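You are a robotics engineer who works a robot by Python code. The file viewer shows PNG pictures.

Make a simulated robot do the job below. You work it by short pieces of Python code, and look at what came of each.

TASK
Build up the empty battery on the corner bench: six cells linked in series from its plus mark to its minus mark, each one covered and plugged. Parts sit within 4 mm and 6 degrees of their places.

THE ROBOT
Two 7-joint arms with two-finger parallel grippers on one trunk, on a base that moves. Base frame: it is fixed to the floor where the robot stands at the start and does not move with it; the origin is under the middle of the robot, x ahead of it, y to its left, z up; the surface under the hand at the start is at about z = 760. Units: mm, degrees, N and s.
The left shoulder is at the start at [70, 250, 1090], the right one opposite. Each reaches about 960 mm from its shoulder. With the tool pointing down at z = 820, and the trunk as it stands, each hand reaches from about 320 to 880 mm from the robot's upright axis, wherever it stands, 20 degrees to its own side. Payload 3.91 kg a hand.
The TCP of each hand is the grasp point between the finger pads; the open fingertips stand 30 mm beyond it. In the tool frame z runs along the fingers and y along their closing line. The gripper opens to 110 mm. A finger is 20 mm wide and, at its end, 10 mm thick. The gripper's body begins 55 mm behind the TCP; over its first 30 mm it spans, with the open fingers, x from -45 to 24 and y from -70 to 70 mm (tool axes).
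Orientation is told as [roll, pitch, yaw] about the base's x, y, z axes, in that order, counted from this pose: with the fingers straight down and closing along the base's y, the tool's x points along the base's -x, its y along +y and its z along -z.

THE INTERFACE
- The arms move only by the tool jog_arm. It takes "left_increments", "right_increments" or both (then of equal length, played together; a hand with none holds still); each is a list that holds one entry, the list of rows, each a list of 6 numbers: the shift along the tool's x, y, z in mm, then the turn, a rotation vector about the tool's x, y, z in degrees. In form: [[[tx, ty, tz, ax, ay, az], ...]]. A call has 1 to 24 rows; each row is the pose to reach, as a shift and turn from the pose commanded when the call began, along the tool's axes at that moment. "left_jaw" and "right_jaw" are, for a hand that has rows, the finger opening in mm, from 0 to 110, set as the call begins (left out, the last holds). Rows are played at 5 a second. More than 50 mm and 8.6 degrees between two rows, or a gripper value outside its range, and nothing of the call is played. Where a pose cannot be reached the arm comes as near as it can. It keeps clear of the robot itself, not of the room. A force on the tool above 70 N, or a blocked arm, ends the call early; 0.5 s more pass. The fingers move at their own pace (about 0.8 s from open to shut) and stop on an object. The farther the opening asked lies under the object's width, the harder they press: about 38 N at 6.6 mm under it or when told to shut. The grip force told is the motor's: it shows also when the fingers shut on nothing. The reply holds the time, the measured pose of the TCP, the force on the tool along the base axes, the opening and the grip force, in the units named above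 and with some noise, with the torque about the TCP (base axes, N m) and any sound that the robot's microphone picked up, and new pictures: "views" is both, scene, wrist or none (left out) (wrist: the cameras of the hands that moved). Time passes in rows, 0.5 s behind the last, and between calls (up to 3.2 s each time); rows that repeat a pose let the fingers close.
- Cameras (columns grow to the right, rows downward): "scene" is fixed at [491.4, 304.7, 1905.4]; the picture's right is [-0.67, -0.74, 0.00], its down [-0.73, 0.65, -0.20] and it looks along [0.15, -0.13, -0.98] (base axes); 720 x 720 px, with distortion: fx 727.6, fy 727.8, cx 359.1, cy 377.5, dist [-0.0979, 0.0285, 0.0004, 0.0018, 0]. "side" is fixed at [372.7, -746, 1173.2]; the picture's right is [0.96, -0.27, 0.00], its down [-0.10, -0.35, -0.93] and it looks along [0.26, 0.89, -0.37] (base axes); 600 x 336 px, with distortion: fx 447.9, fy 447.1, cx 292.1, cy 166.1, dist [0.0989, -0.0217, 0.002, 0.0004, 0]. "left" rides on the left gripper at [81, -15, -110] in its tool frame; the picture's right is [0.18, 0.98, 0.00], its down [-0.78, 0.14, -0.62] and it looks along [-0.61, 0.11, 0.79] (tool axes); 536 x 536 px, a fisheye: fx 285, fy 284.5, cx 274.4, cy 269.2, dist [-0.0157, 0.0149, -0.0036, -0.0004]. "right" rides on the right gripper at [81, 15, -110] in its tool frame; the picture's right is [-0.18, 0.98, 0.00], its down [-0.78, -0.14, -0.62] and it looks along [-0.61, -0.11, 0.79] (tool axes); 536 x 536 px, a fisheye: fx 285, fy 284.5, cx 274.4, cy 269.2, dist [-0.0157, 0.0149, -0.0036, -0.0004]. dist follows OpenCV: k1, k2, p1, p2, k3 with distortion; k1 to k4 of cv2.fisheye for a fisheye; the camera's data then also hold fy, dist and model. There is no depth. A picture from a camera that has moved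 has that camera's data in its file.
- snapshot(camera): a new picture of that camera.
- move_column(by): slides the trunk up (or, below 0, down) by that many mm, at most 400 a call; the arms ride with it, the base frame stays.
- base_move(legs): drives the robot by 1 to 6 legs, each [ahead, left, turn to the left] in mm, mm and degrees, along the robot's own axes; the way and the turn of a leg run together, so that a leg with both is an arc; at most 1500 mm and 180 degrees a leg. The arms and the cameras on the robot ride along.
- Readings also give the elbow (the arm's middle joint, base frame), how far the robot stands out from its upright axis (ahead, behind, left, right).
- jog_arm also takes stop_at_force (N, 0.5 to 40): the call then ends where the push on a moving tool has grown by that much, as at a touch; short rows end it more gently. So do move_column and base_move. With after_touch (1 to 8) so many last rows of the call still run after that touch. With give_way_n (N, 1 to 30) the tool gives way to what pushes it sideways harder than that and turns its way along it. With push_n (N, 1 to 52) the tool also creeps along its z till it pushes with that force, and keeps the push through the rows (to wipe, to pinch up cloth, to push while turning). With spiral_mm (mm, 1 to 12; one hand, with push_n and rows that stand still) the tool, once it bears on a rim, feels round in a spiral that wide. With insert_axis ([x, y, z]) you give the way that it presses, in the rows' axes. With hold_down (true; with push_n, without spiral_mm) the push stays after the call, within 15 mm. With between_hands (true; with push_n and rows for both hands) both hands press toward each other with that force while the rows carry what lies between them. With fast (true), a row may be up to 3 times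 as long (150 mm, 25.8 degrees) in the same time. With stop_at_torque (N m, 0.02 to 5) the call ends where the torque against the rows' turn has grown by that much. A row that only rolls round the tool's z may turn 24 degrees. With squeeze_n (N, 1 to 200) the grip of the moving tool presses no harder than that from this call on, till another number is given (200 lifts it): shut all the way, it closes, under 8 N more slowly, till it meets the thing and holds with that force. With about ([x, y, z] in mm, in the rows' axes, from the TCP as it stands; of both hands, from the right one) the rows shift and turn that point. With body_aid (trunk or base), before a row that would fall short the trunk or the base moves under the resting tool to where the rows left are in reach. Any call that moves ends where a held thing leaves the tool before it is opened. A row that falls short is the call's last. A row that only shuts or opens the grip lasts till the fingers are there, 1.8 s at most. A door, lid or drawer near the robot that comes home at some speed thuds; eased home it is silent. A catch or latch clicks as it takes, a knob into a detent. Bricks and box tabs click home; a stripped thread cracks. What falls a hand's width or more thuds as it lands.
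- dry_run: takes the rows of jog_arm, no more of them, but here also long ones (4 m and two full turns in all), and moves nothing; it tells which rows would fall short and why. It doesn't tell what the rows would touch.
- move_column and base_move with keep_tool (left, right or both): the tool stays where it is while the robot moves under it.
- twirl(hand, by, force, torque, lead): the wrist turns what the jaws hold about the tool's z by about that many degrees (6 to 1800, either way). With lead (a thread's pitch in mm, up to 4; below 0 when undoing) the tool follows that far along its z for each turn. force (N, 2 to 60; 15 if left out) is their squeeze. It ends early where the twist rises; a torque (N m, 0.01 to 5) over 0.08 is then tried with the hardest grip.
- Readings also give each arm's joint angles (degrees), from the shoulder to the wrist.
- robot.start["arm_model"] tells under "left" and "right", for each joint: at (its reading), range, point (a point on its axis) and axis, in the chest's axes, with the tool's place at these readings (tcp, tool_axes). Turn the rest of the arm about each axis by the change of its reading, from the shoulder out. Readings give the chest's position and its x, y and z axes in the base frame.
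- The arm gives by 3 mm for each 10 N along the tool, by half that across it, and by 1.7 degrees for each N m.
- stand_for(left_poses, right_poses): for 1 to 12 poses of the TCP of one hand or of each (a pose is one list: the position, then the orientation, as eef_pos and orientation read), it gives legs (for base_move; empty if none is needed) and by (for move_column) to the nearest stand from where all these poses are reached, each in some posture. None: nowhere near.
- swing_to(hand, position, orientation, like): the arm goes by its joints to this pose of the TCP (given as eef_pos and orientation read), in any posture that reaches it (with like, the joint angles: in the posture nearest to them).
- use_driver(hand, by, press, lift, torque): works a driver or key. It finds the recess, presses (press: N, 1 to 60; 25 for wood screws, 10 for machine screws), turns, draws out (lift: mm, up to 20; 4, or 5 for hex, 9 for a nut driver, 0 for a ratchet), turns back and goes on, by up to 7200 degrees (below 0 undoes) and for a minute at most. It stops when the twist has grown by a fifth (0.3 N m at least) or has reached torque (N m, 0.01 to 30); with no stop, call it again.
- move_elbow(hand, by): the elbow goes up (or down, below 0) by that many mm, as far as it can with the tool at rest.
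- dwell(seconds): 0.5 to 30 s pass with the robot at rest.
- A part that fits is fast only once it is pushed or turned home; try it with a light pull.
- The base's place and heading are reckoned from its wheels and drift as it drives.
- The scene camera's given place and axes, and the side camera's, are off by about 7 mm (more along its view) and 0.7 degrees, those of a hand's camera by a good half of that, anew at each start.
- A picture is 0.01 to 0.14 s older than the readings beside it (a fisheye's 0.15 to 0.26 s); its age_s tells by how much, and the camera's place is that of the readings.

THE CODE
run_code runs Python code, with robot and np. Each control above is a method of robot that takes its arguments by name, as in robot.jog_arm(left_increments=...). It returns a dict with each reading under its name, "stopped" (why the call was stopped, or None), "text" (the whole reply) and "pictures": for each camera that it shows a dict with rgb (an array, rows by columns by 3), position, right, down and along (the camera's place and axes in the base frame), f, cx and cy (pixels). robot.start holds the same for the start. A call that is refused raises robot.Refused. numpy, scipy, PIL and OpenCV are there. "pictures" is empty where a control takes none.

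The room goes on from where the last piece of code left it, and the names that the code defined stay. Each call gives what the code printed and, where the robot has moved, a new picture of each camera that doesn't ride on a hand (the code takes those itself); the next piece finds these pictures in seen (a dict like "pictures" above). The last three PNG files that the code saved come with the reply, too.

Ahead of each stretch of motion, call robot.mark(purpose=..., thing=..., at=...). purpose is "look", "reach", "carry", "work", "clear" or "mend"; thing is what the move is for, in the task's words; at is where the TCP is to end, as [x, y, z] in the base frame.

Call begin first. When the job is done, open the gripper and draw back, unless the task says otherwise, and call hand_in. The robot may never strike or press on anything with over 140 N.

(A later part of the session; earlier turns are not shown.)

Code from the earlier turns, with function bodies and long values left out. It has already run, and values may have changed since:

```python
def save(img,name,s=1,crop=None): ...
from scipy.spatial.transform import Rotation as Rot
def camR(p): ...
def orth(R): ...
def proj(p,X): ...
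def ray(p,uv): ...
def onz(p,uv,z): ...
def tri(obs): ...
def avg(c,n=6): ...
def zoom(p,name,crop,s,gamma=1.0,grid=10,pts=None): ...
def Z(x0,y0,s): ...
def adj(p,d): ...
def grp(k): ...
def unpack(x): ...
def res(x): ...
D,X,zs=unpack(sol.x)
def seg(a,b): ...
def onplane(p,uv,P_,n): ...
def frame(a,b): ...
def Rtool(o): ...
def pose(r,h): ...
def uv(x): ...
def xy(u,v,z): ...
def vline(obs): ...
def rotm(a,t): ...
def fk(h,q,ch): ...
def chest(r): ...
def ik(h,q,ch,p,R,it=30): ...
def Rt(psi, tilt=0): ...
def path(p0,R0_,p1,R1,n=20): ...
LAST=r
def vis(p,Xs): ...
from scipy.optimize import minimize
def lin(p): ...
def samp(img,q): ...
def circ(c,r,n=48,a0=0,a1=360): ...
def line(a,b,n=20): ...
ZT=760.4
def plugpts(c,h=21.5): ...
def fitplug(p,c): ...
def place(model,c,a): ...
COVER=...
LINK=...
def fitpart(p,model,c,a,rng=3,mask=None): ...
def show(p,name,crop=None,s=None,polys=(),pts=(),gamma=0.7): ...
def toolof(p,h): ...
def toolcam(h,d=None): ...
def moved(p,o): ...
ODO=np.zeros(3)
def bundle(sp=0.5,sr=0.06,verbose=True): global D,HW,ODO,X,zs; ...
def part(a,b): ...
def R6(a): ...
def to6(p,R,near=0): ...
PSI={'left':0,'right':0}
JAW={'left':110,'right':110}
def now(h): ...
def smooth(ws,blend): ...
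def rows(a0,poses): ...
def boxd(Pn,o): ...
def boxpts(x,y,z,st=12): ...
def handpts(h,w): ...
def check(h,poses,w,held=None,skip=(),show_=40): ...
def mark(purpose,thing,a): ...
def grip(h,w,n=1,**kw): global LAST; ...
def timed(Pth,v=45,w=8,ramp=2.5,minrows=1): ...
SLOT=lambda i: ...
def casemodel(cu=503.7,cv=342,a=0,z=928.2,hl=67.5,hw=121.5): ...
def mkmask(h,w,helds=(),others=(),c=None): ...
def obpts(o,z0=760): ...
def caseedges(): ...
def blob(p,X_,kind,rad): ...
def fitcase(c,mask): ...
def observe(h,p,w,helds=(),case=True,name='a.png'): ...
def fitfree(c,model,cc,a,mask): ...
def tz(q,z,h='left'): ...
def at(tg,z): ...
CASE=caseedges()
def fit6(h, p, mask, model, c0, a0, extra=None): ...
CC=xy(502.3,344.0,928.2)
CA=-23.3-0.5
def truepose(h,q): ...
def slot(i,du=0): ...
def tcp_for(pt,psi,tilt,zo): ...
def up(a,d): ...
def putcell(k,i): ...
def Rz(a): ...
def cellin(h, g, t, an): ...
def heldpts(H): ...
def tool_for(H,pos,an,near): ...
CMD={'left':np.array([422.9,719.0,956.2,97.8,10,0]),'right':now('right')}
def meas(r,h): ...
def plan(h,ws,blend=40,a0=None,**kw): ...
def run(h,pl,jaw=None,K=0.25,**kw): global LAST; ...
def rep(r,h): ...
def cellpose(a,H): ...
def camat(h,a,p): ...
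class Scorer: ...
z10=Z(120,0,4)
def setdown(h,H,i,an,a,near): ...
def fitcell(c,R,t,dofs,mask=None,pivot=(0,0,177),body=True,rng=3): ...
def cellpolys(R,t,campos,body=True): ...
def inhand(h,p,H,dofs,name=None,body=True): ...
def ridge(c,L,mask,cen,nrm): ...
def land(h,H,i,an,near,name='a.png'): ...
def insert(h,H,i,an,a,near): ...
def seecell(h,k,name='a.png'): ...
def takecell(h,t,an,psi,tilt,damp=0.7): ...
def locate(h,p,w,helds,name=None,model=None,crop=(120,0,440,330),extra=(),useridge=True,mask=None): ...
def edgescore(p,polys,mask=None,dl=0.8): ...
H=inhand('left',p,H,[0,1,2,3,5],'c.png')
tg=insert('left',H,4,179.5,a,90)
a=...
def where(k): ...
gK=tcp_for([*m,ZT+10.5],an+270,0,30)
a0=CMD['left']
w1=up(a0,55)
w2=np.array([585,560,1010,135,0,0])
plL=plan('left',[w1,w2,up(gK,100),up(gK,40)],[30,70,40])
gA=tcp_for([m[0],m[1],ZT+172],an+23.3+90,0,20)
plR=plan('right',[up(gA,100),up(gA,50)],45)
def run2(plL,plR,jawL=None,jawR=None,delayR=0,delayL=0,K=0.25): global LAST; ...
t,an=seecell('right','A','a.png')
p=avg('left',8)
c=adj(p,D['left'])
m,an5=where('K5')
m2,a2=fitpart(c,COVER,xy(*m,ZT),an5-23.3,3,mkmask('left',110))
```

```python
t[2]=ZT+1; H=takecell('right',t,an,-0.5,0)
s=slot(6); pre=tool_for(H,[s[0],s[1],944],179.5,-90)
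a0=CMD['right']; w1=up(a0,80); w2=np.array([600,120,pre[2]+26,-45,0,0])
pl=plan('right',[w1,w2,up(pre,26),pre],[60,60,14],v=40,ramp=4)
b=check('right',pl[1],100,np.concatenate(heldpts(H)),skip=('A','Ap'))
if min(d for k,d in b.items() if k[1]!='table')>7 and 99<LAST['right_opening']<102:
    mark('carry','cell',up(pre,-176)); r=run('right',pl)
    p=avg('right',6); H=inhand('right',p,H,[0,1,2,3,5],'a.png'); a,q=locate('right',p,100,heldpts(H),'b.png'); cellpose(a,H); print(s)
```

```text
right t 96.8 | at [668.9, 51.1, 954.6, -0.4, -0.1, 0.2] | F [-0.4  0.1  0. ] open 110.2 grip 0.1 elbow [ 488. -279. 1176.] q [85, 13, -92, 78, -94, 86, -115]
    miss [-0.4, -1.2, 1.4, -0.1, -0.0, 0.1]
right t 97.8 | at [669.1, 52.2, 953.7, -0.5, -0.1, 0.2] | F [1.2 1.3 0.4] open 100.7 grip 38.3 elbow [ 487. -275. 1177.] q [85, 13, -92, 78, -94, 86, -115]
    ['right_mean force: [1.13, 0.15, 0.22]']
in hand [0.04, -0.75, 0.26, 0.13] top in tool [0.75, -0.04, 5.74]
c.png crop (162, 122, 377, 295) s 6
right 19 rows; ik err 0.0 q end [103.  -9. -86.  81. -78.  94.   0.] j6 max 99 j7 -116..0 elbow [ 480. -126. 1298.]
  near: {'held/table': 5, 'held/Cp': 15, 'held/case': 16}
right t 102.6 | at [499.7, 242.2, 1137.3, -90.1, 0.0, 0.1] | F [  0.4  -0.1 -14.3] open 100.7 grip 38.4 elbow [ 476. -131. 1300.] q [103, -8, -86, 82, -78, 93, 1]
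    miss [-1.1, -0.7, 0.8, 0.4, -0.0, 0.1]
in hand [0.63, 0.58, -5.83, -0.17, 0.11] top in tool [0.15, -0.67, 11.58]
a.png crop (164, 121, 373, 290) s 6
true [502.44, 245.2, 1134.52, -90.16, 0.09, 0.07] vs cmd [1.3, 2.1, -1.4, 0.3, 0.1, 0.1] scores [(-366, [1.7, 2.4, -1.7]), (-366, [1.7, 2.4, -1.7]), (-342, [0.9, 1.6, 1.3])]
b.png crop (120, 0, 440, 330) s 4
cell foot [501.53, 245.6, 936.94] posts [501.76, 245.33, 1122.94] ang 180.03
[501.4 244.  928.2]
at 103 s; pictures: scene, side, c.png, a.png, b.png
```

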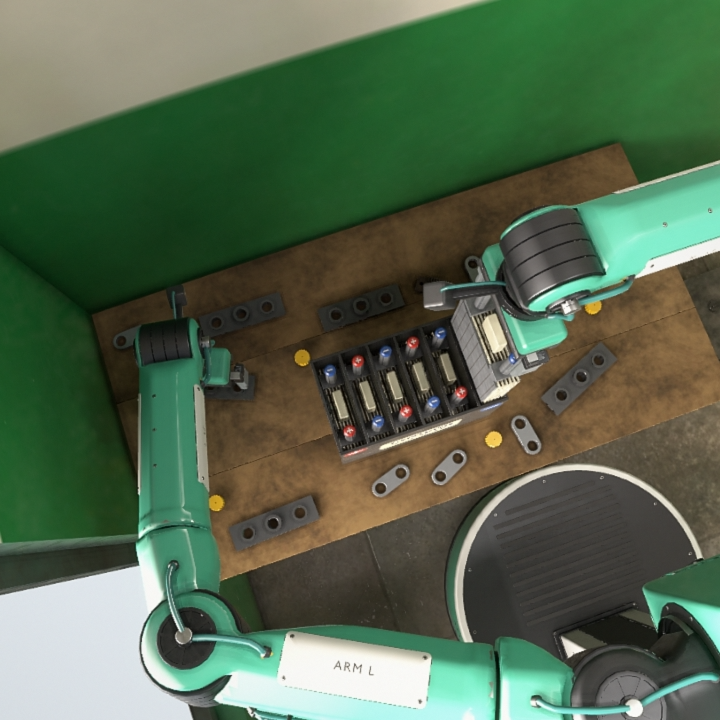

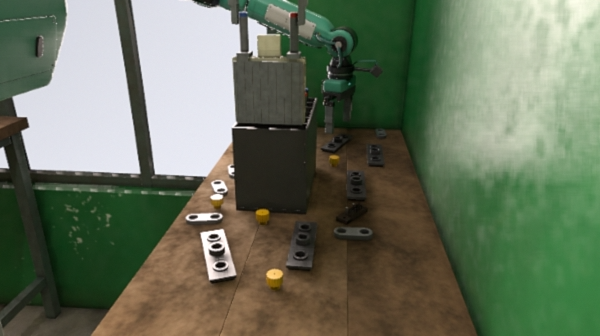

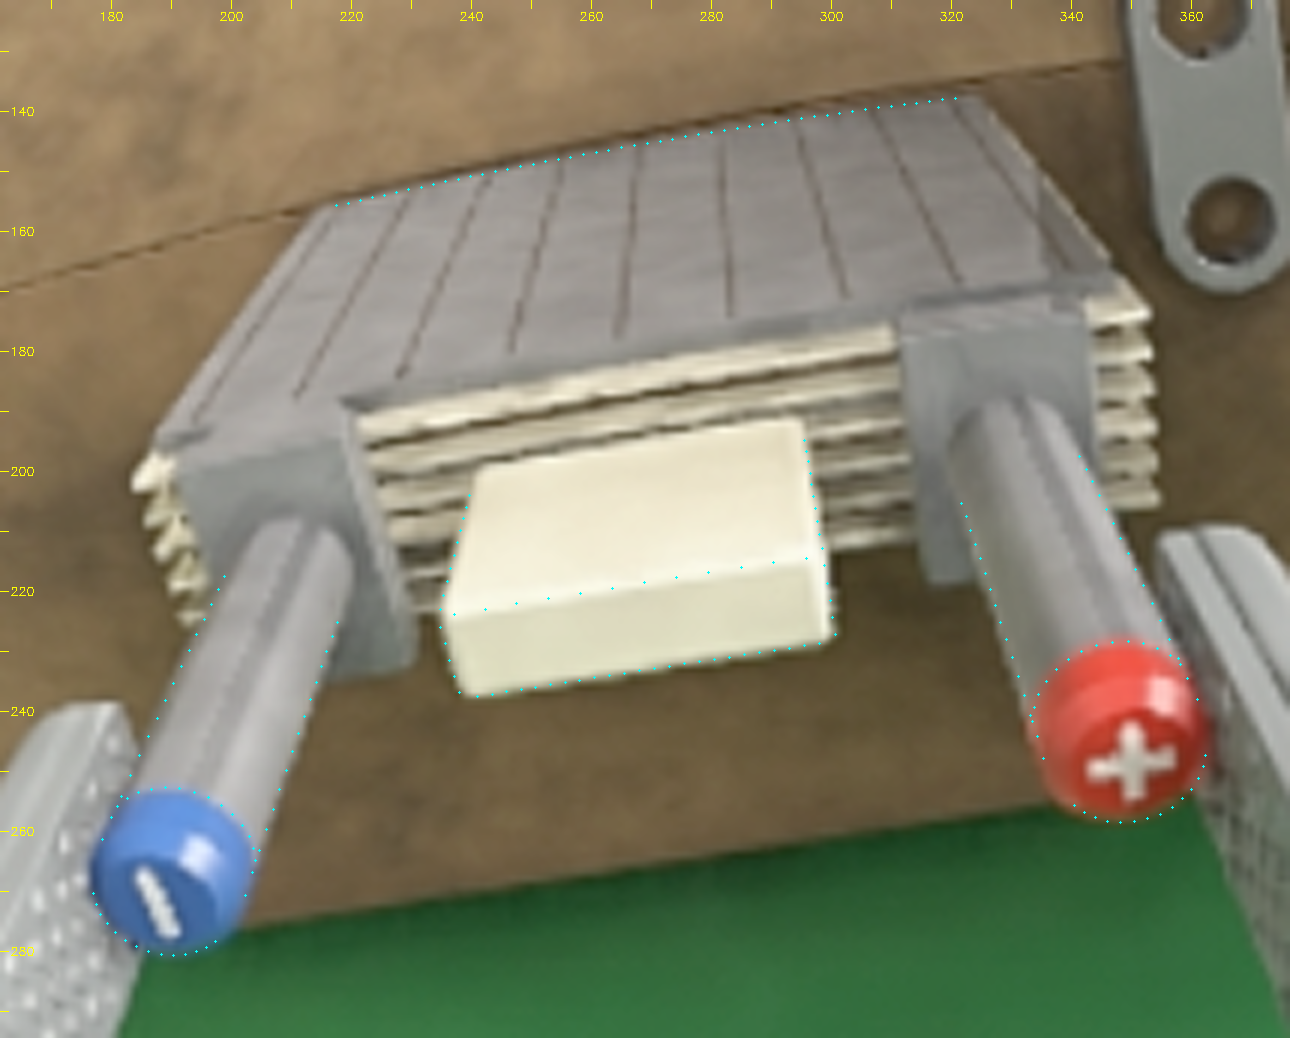

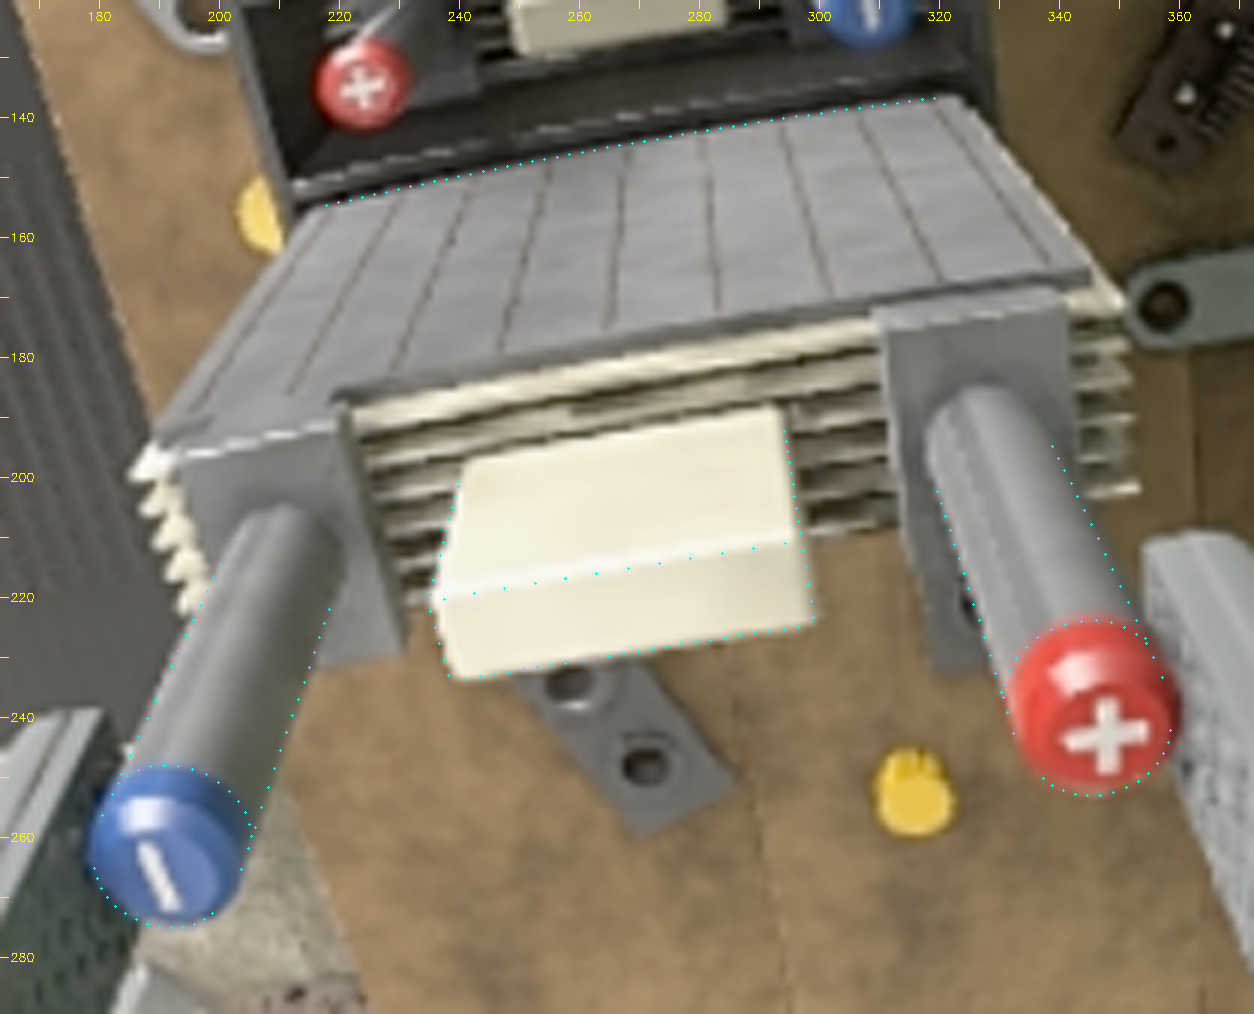

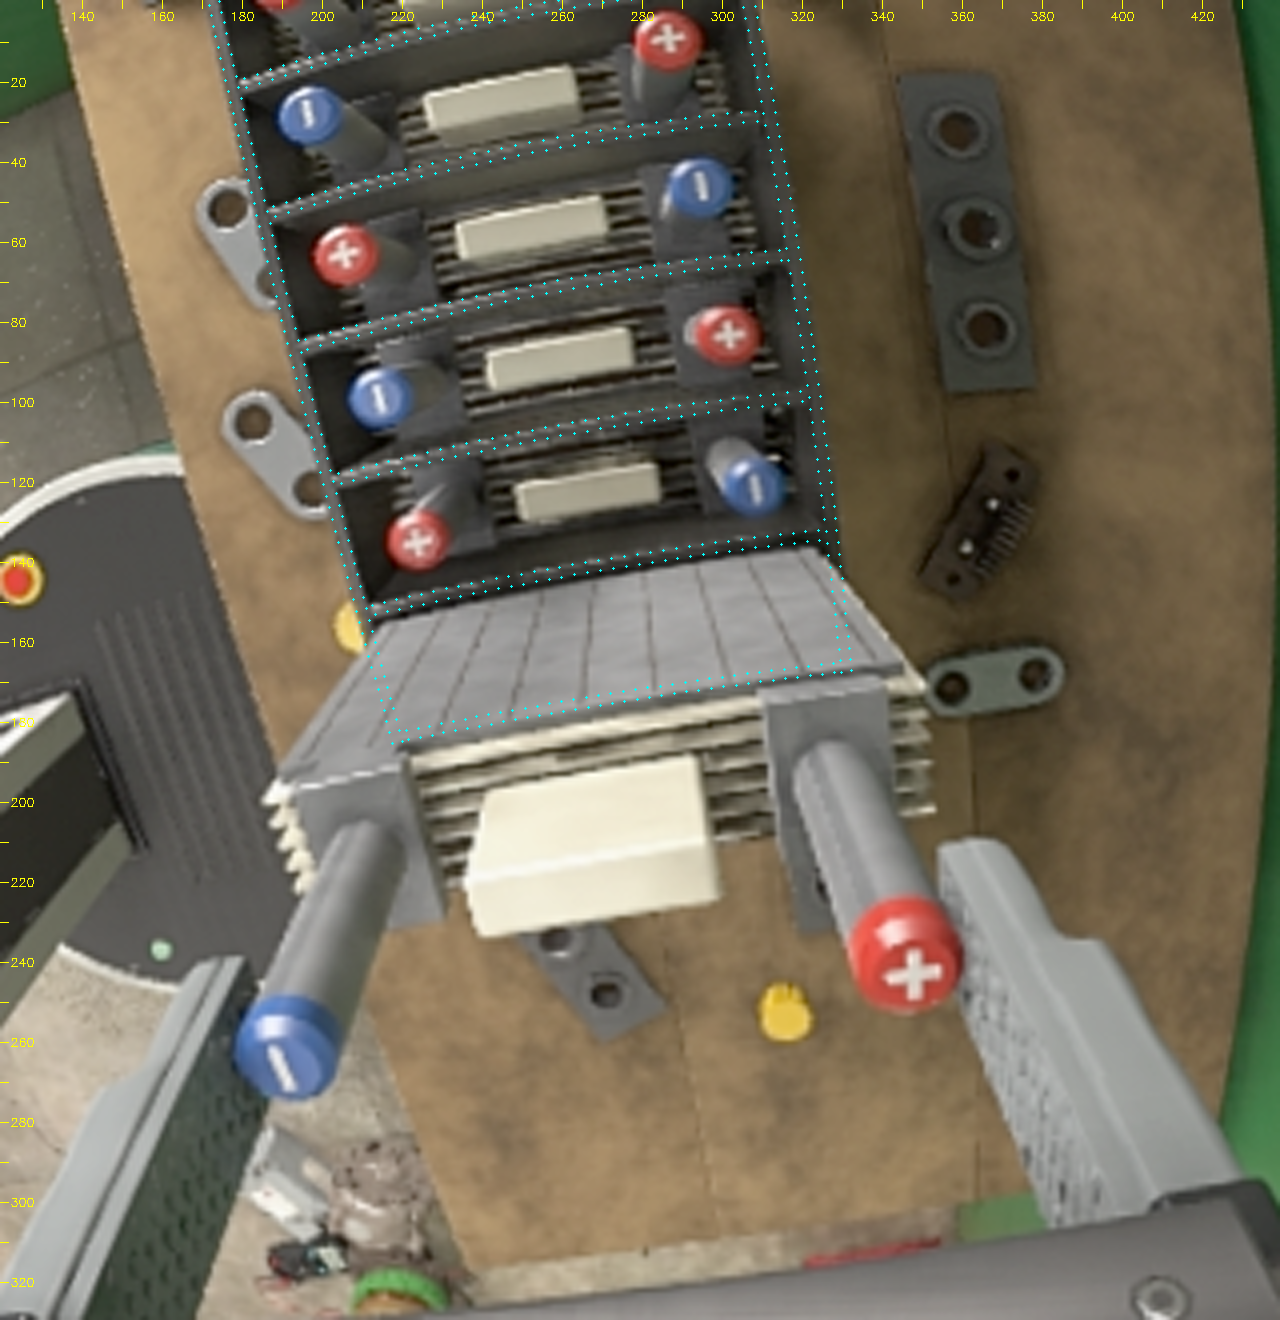

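```python
for i,(f_,b_) in {2:((311,115),(669,39)),3:((344,254),(701,187)),4:((379,397),(730,334)),5:((419,540),(754,486))}.items():
    m_=uv(onz(q,[z10(*f_),z10(*b_)],954.5)); print(i,(m_-[slot(i,-43),slot(i,43)])[:,:2].round(1).tolist())
tg=insert('right',H,6,179.5,a,-90)
if tg is not None: a,H2=land('right',H,6,179.5,-90)
```

```text
2 [[0.8, -2.3], [-0.1, -1.7]]
3 [[1.1, -1.0], [0.7, -1.7]]
4 [[1.5, 0.2], [1.6, -0.1]]
5 [[2.9, 1.0], [1.8, 0.2]]
right t 104.4 | at [499.4, 240.5, 1117.1, -90.7, 0.1, 0.2] | F [ -0.5   0.1 -14.1] open 100.7 grip 37.8 elbow [ 479. -134. 1292.] q [102, -8, -88, 83, -79, 92, 2]
    miss [-3.0, -2.8, 2.6, -0.0, -0.1, 0.1]
right t 106.7 | at [501.4, 241.8, 980.4, -91.1, 0.1, 0.0] | F [ -0.1   0.6 -14.2] open 100.7 grip 37.6 elbow [ 488. -129. 1219.] q [92, -8, -97, 84, -88, 82, 3]
    miss [-1.7, -2.3, 3.1, -0.5, -0.1, 0.1]
in hand [-0.1, -0.15, -2.09] top in tool [0.3, -0.57, 13.67]
b.png crop (165, 176, 372, 287) s 6
true [500.64, 244.75, 978.87, -91.29, 0.09, 0.14] vs cmd [-1.6, 0.9, 2.1, -0.6, -0.1, 0.1] scores [(-227, [-0.7, 2.0, 0.6]), (-224, [-0.6, 2.5, 1.2]), (-194, [-0.7, -1.7, 1.5])]
a.png crop (120, 0, 440, 330) s 4
cell foot [499.5, 245.18, 781.29] posts [499.95, 244.9, 967.29] ang 178.90
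cell foot [499.6, 245.32, 779.2] posts [500.05, 245.04, 965.2] ang 178.90
[501.4 244.  928.2]
at 107 s; pictures: scene, side, b.png, a.png
```

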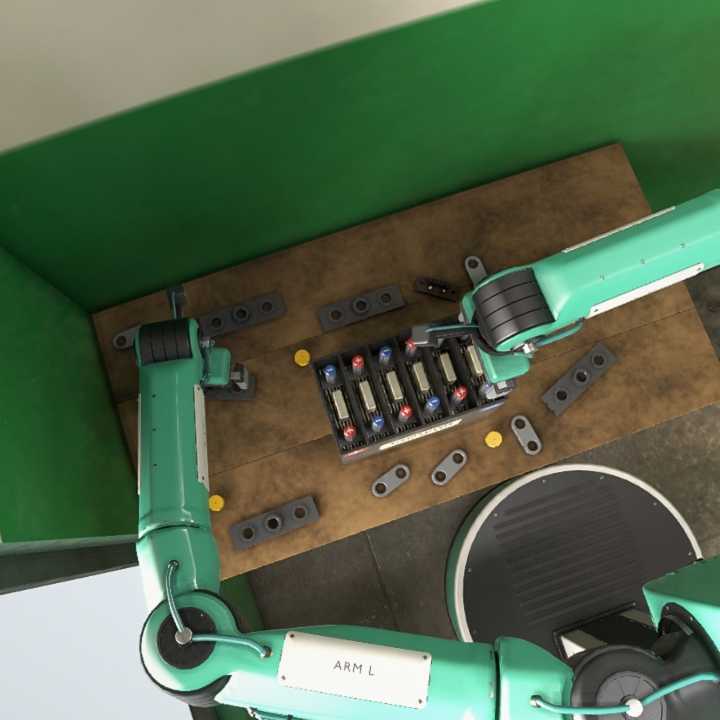

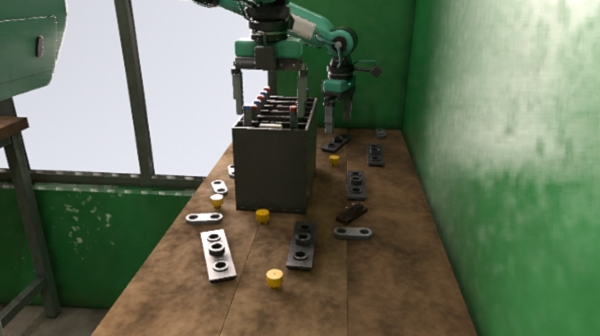

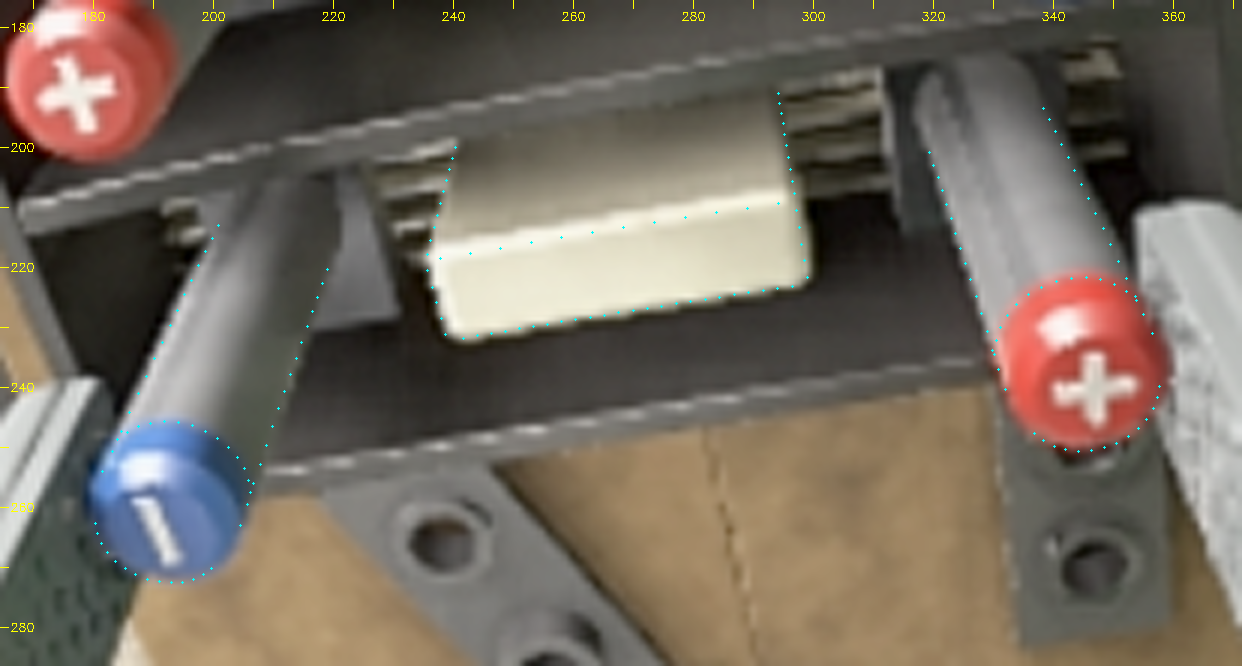

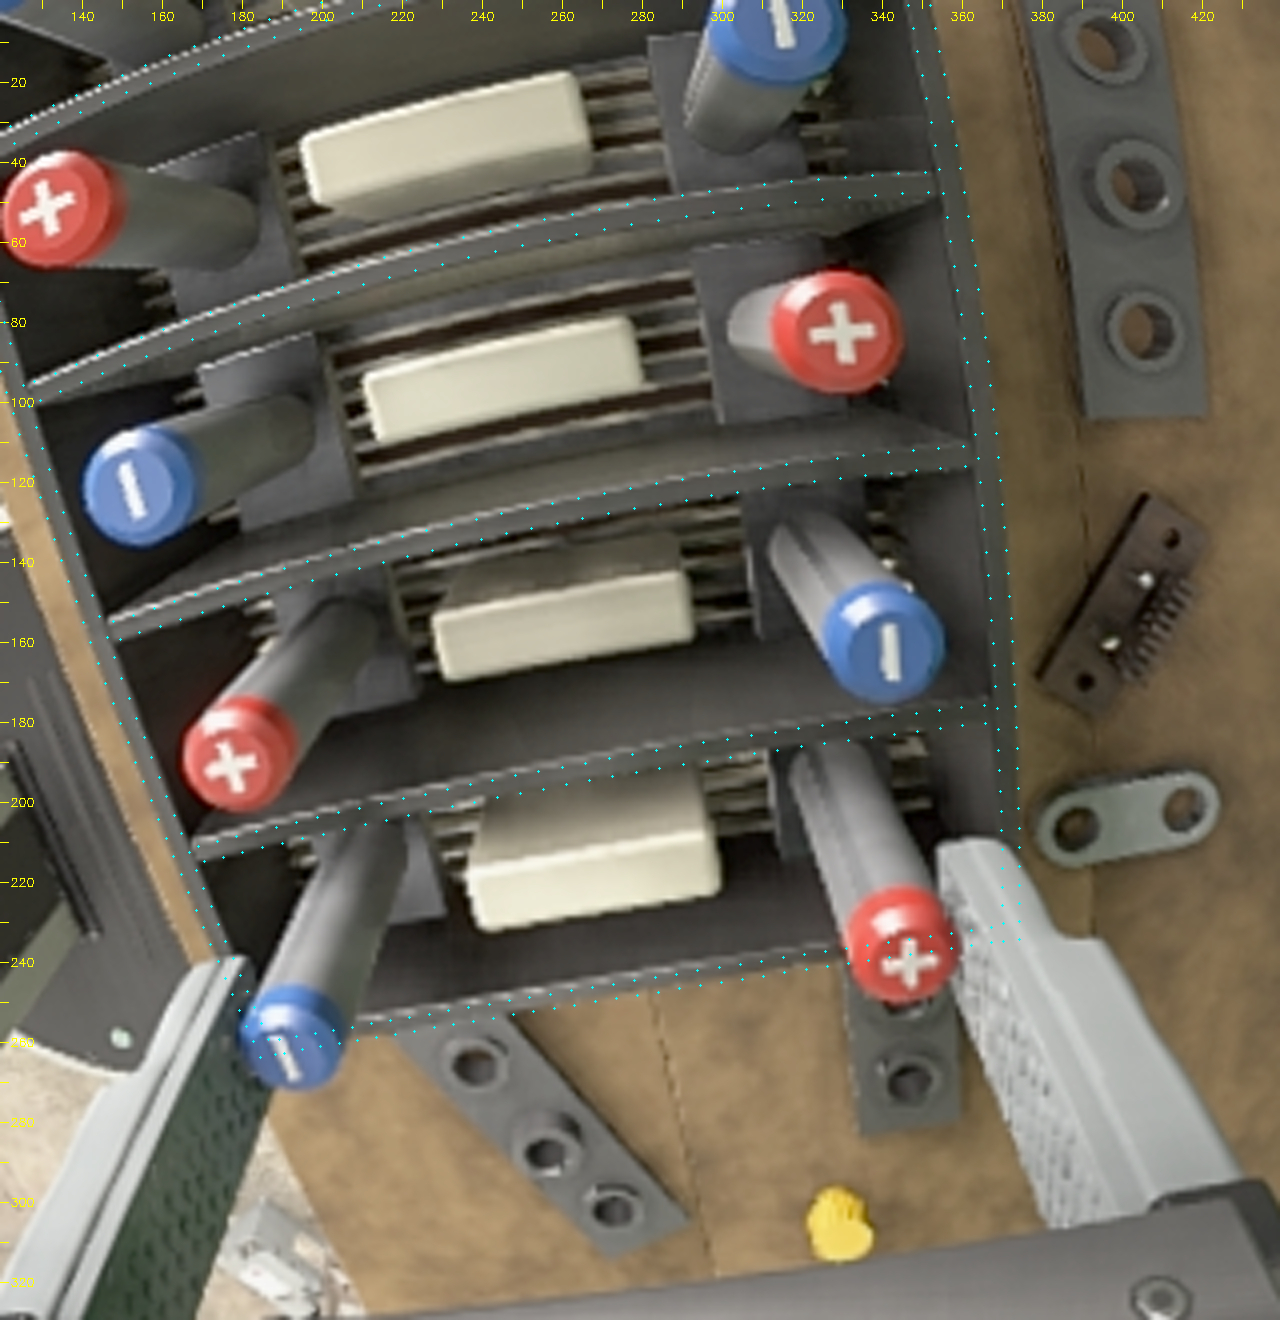

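```python
a_=a+[-0.5,-0.6,0,0,0,0]
r=setdown('right',H2,6,179.5,a_,-90)
putcell('A',6)
m,an=where('K2'); gK2=tcp_for([*m,ZT+10.5],an+90,0,30)
a0=CMD['right']; w1=up(a0,50); w2=np.array([550,135,1005,-35,0,0])
pl=plan('right',[w1,w2,up(gK2,100),up(gK2,40)],[25,60,40])
b=check('right',np.r_[pl[1][2:]],110); b=check('right',np.r_[pl[1][-1:],[gK2]],36)
```

```text
right t 108.7 | at [502.1, 241.6, 969.9, -90.7, 0.4, -0.0] | F [ -0.1   1.  -12.6] open 100.7 grip 37.9 elbow [ 488. -127. 1215.] q [91, -8, -98, 84, -88, 82, 3]
    ["stopped in row 7 (right hand): the force on the tool changed by as much as was asked; the commanded pose now lies on the row's line, as far along as the tool got"]
    miss [-0.7, -2.2, 7.6, -0.0, 0.2, -0.1]
true [502.21, 243.98, 967.15, -90.98, 0.29, 0.05] vs cmd [-0.1, 0.4, -2.5, -0.3, 0.2, -0.1] scores [(-199, [0.2, 1.5, -2.5]), (-177, [-2.5, 1.3, -2.3]), (-171, [2.9, 0.8, 1.2])]
a.png crop (120, 0, 440, 330) s 4
cell foot [501.47, 243.84, 767.48] posts [501.63, 244.23, 953.48] ang 179.21
[501.4 244.  928.2]
right 15 rows; ik err 0.0 q end [  81.    8. -105.   85.  -98.   73. -101.] j6 max 85 j7 -101..-6 elbow [ 490. -238. 1142.]
  near: {'fing/Ap': 30, 'fing/case': 32}
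right 2 rows; ik err 0.0 q end [  80.    6. -110.   82.  -98.   68. -102.] j6 max 70 j7 -102..-101 elbow [ 489. -226. 1133.]
  near: {'fing/table': 10}
at 109 s; pictures: scene, side, a.png
```

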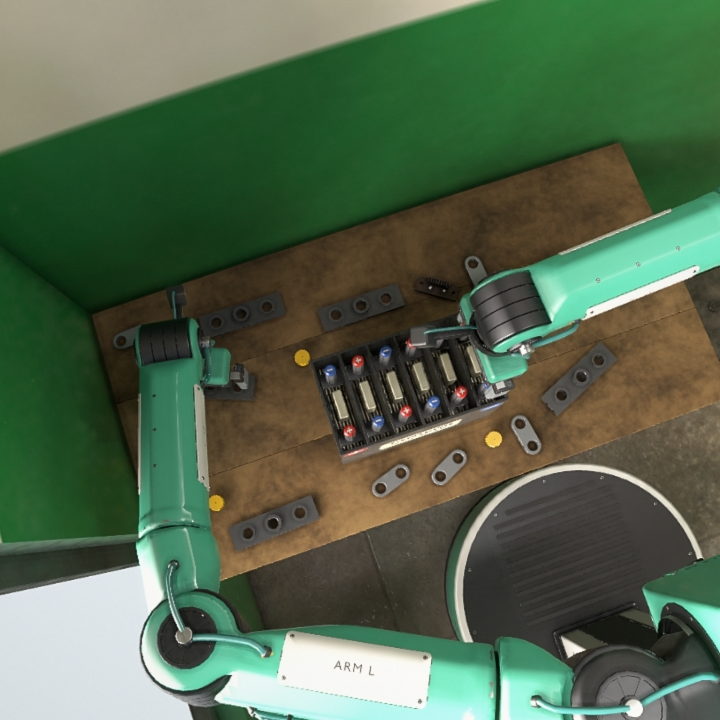

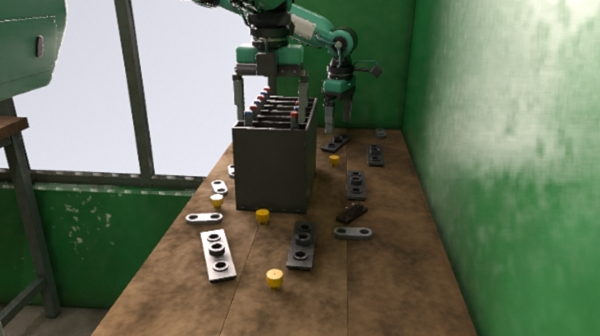

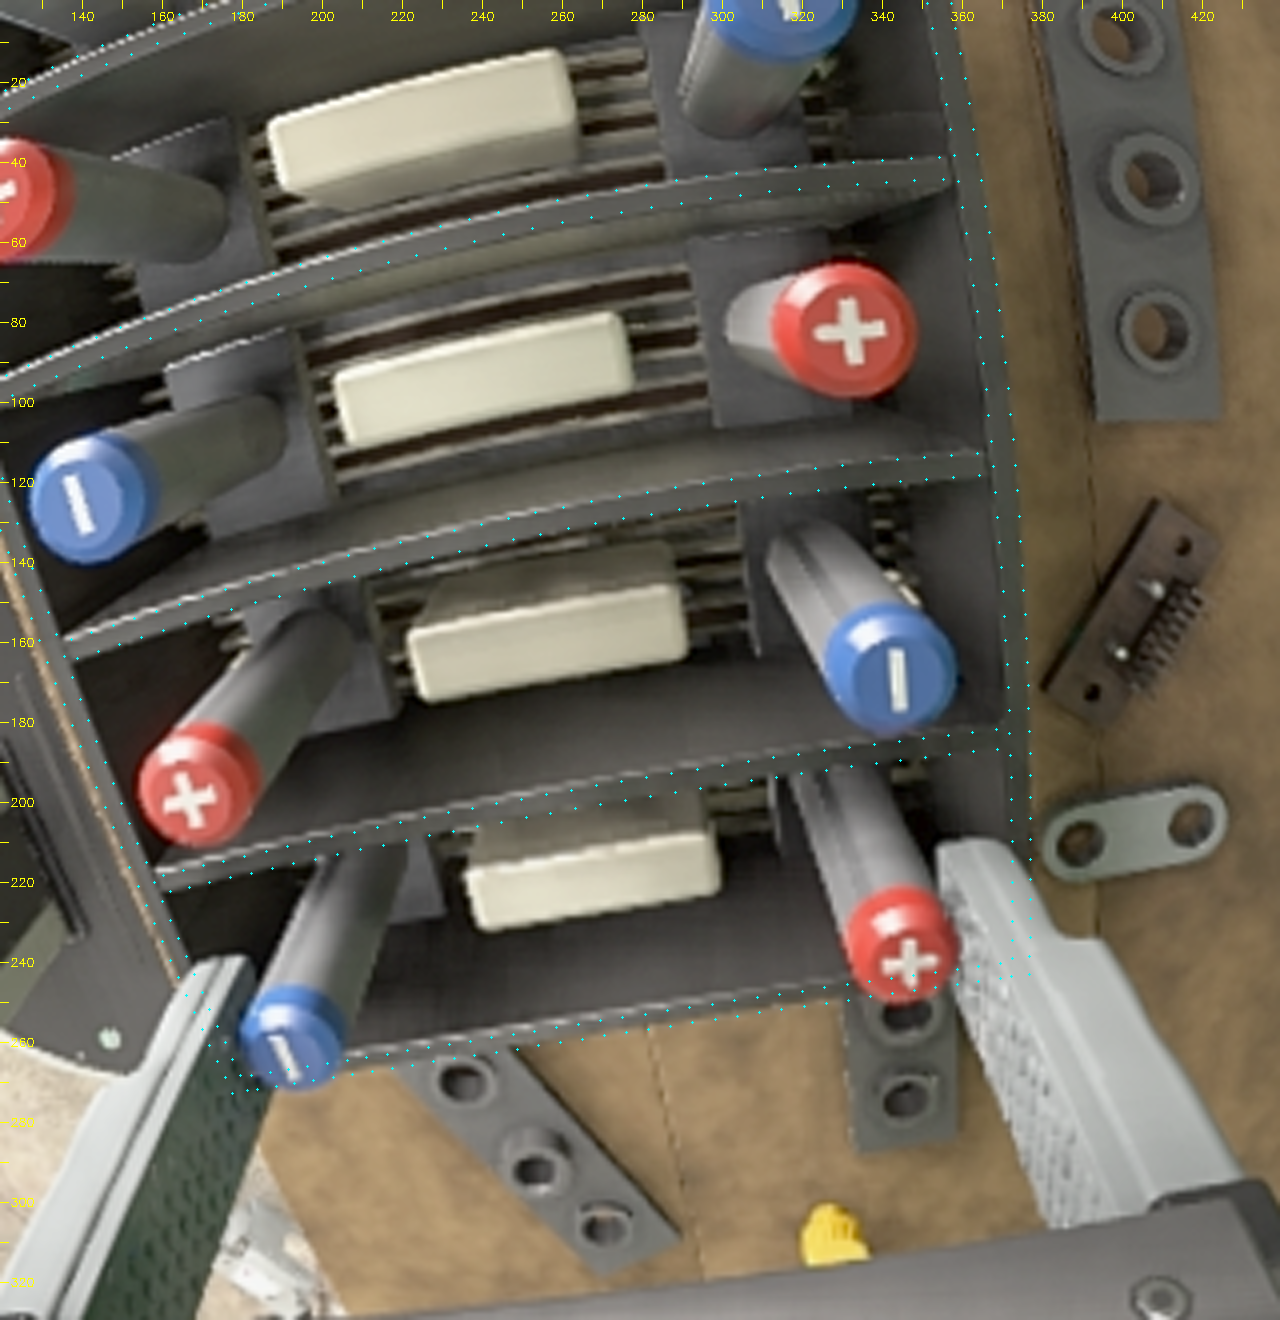

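```python
mark('clear','cell',w1); m0=meas(LAST,'right'); r=grip('right',110); CMD['right']=(m0+meas(r,'right'))/2
a0=CMD['right']; pl=plan('right',[up(a0,50),w2,up(gK2,100),up(gK2,40)],[25,60,40])
mark('reach','cover',gK2); r=run('right',pl)
def seepart(h,k,w,name='a.png'):
    p=avg(h,8); c=adj(p,D[h]); m,an=where(k); mod=COVER if k[0]=='K' else LINK; mask=mkmask(h,w)
    m2,a2=fitpart(c,mod,xy(*m,ZT),an-23.3,4,mask); m3,a3=fitfree(c,mod,m2,a2,mask)
    print(k,'at',uv(m2).round(2).tolist(),'ang %.2f'%(a2+23.3),'free',uv(m3).round(2).tolist(),'map',m,'now-cmd',(now(h)-CMD[h]).round(1).tolist())
    show(c,name,polys=place(mod,m2,a2),gamma=0.6); return uv(m2),a2+23.3
t,an=seepart('right','K2',110)
```

```text
right t 109.4 | at [501.6, 240.6, 970.8, -90.2, 0.3, 0.0] | F [-0.2 -0.1 -0.3] open 110.1 grip 0.1 elbow [ 490. -128. 1214.] q [91, -8, -98, 84, -88, 82, 2]
    ['right_mean force: [0.02, -0.41, -3.58]']
right t 113.7 | at [578.5, 106.6, 840.2, -0.1, 0.1, -0.3] | F [-0.1 -0.  -0.8] open 110.1 grip 0.1 elbow [ 489. -239. 1137.] q [80, 8, -104, 85, -99, 73, -101]
    miss [1.8, 1.5, -0.8, -0.3, 0.1, -0.3]
K2 at [578.13, 105.33, 760.4] ang -89.80 free [577.04, 105.61, 762.86] map [576.  105.1] now-cmd [2.1, 1.1, -0.5, -0.2, 0.1, -0.2]
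a.png crop (153, 151, 378, 260) s 5
at 114 s; pictures: scene, side, a.png
```

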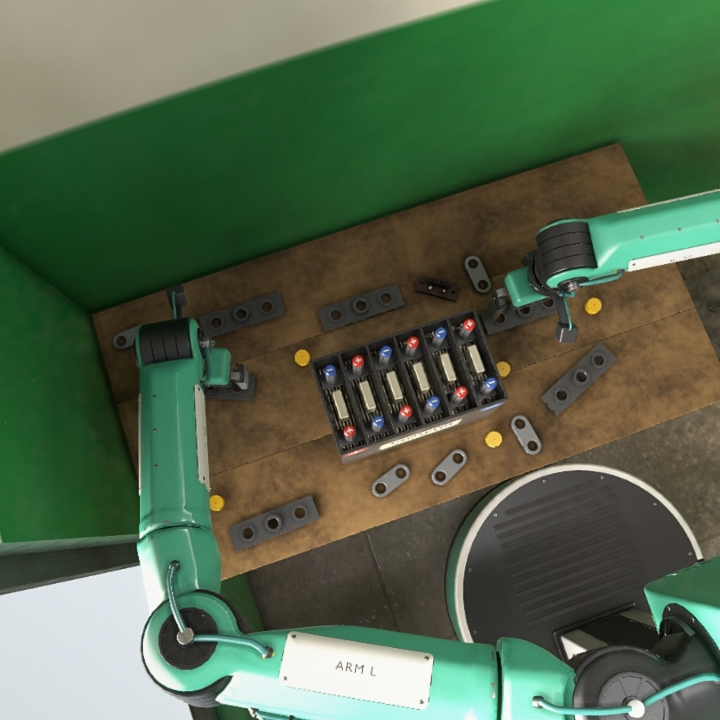

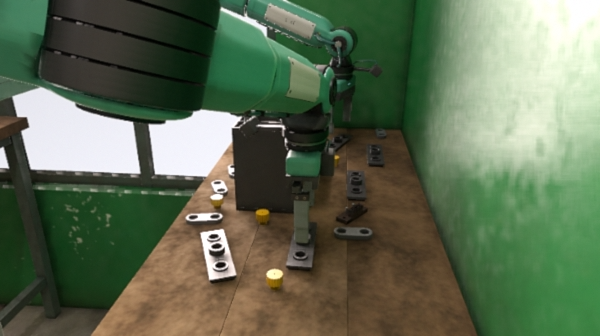

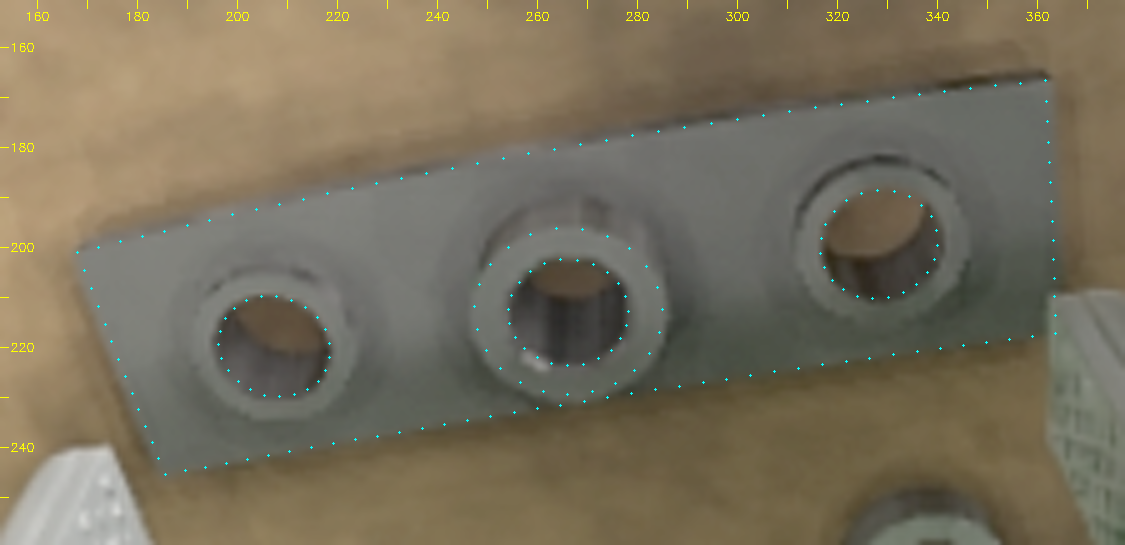

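```python
def takepart(h,t,psi,tilt,ztip,w,damp=0.8,zo=30):
    a0=now(h); g=tcp_for([t[0],t[1],ZT+ztip],psi,tilt,zo)
    d=g-a0; d[[0,1,3]]*=damp; d[2]=g[2]-CMD[h][2]; d[4:]=g[4:]-CMD[h][4:]
    r=run(h,plan(h,[CMD[h]+d],ramp=3,v=20),w); r=grip(h,0); return g
def partin(g,t,an):
    Rg,pg=R6(g),xy(*g[:3]); return Rg.T@Rz(an-23.3),(xy(t[0],t[1],ZT)-pg)@Rg
def fingermask(h,w):
    return mkmask(h,w)
def fitheld(h,p,H,model,dofs,w,name=None,pivot=(0,0,14),rng=3,prior=None):
    tc=dict(toolcam(h)); tc['rgb']=p['rgb']; mask=mkmask(h,w); pv=np.array(pivot,float); R,t=H
    def ps(x):
        f=np.zeros(6); f[dofs]=x; R2=R@Rot.from_rotvec(np.radians(f[3:])).as_matrix(); return R2,t+R@(pv+f[:3])-R2@pv
    def polys(x): R2,t2=ps(x); return [t2+m@R2.T for m in model]
    pr=np.zeros(6) if prior is None else np.array(prior,float)
    f=lambda x:-edgescore(tc,polys(x),mask)+0.5*((pr[dofs]*x)**2).sum(); n=len(dofs); g=np.arange(-rng,rng+.1,.75)
    x=np.array(min((f(np.r_[i,j,np.zeros(n-2)]),tuple(np.r_[i,j,np.zeros(n-2)])) for i in g for j in g)[1])
    for it in range(3): x=minimize(f,x,method='Nelder-Mead',options=dict(initial_simplex=x+np.r_[np.zeros((1,n)),np.eye(n)*.5],xatol=.02,fatol=.005)).x
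    R2,t2=ps(x); print('held',dict(zip(dofs,x.round(2).tolist())),'origin in tool',t2.round(2).tolist())
    if name: show(tc,name,polys=polys(x),gamma=0.6)
    return R2,t2
g=takepart('right',[577.5,105.5],0.2,0,11.3,37)
H=partin(g,[577.5,105.5],-89.8)
p=avg('right',8); H=fitheld('right',p,H,COVER,[0,1,2,5],25,'a.png')
zoom(avg('side',8),'b.png',(270,205,330,280),12,0.6,5)
```

```text
right t 115.0 | at [575.6, 106.2, 801.8, 0.4, 0.1, -0.1] | F [0.8 0.1 2.8] open 36.4 grip 0.0 elbow [ 484. -233. 1116.] q [77, 7, -106, 82, -101, 71, -102]
    miss [0.1, 1.2, -0.4, 0.1, 0.0, -0.1]
right t 115.6 | at [575.4, 106.5, 801.8, 0.4, 0.0, -0.0] | F [-0.1 -0.6  2.3] open 24.9 grip 37.9 elbow [ 484. -233. 1120.] q [77, 7, -106, 82, -101, 71, -102]
    ['right_mean force: [0.19, 0.61, 2.87]']
held {0: 0.24, 1: -1.38, 2: 1.88, 5: -0.29} origin in tool [1.38, -0.24, 39.42]
a.png crop (134, 173, 398, 291) s 4
at 116 s; pictures: scene, side, a.png, b.png
```

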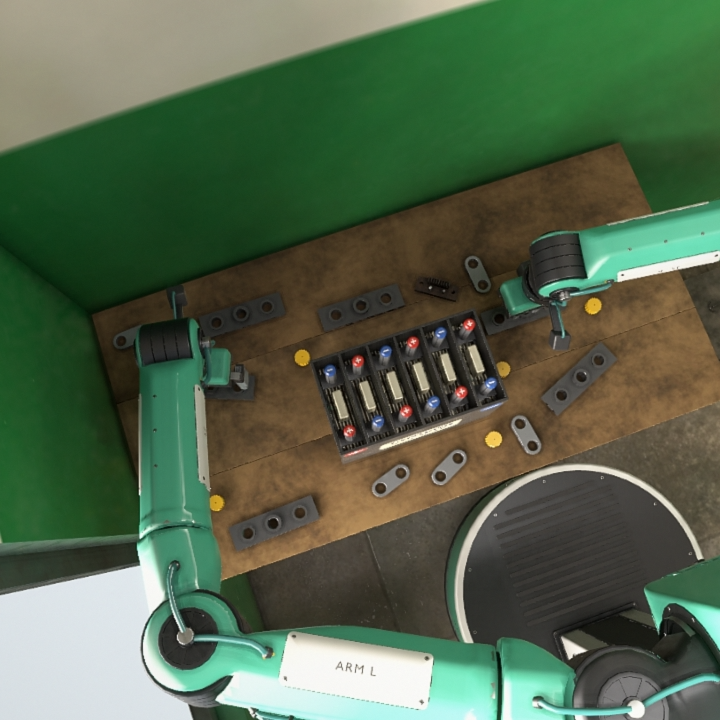

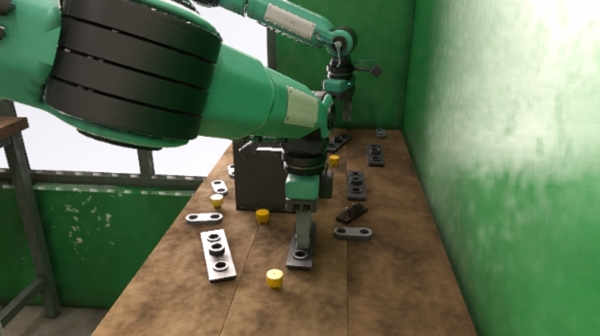

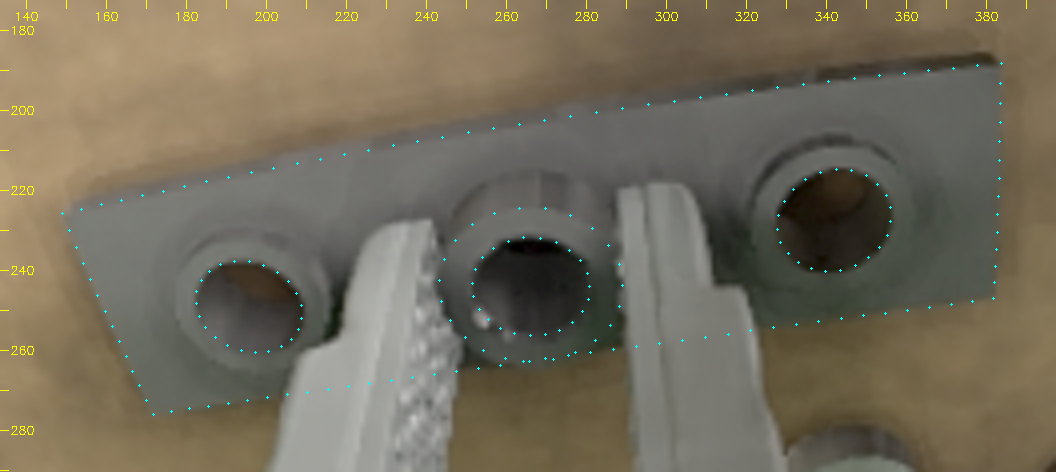

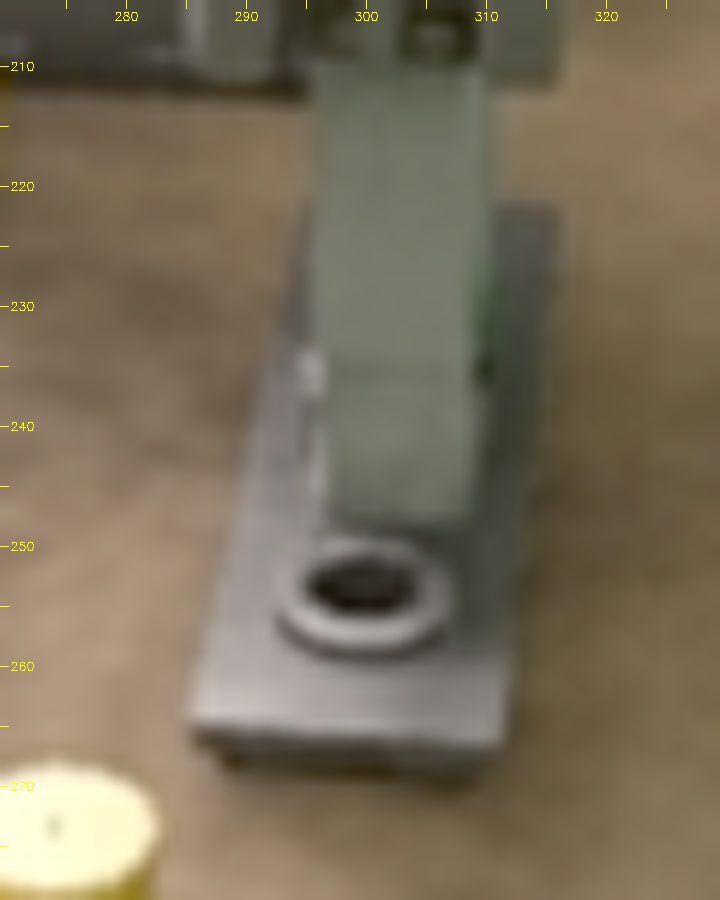

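```python
ps=avg('scene',12); cs=adj(ps,D['scene']); cs=moved(cs,ODO)
cc,a_=fitpart(cs,CASE,CC,CA,2); print(uv(cc),a_+23.3)
def tocase(x,cc,a_): return (np.array(x)-cc)@Rz(a_)
polys=place(CASE,cc,a_); pts=[]
for i in range(1,7):
    o=[]
    for du in(-43,43):
        kind='r' if (i%2==1)==(du<0) else 'b'; x=place([np.array([[du,100-40*(i-1),23.5]])],cc,a_)[0][0]
        b=blob(cs,x,kind,7.5); o.append(tocase(onz(cs,b[0],951.7)[0],cc,a_)[:2]-[du,100-40*(i-1)]); pts.append(b[0])
    print(i,np.round(o,1).tolist())
show(cs,'a.png',(305,300,515,465),6,polys,pts)
```

```text
[502.4 343.4 928.2] -0.38886226364158105
1 [[-0.4, 0.1], [-0.6, -0.7]]
2 [[-0.3, -0.6], [0.1, -0.5]]
3 [[0.9, -0.5], [1.0, -0.8]]
4 [[1.1, 0.3], [1.3, 0.0]]
5 [[2.1, 0.6], [2.0, -0.5]]
6 [[0.8, -1.6], [0.9, -1.4]]
a.png crop (305, 300, 515, 465) s 6
at 116 s; pictures: a.png
```

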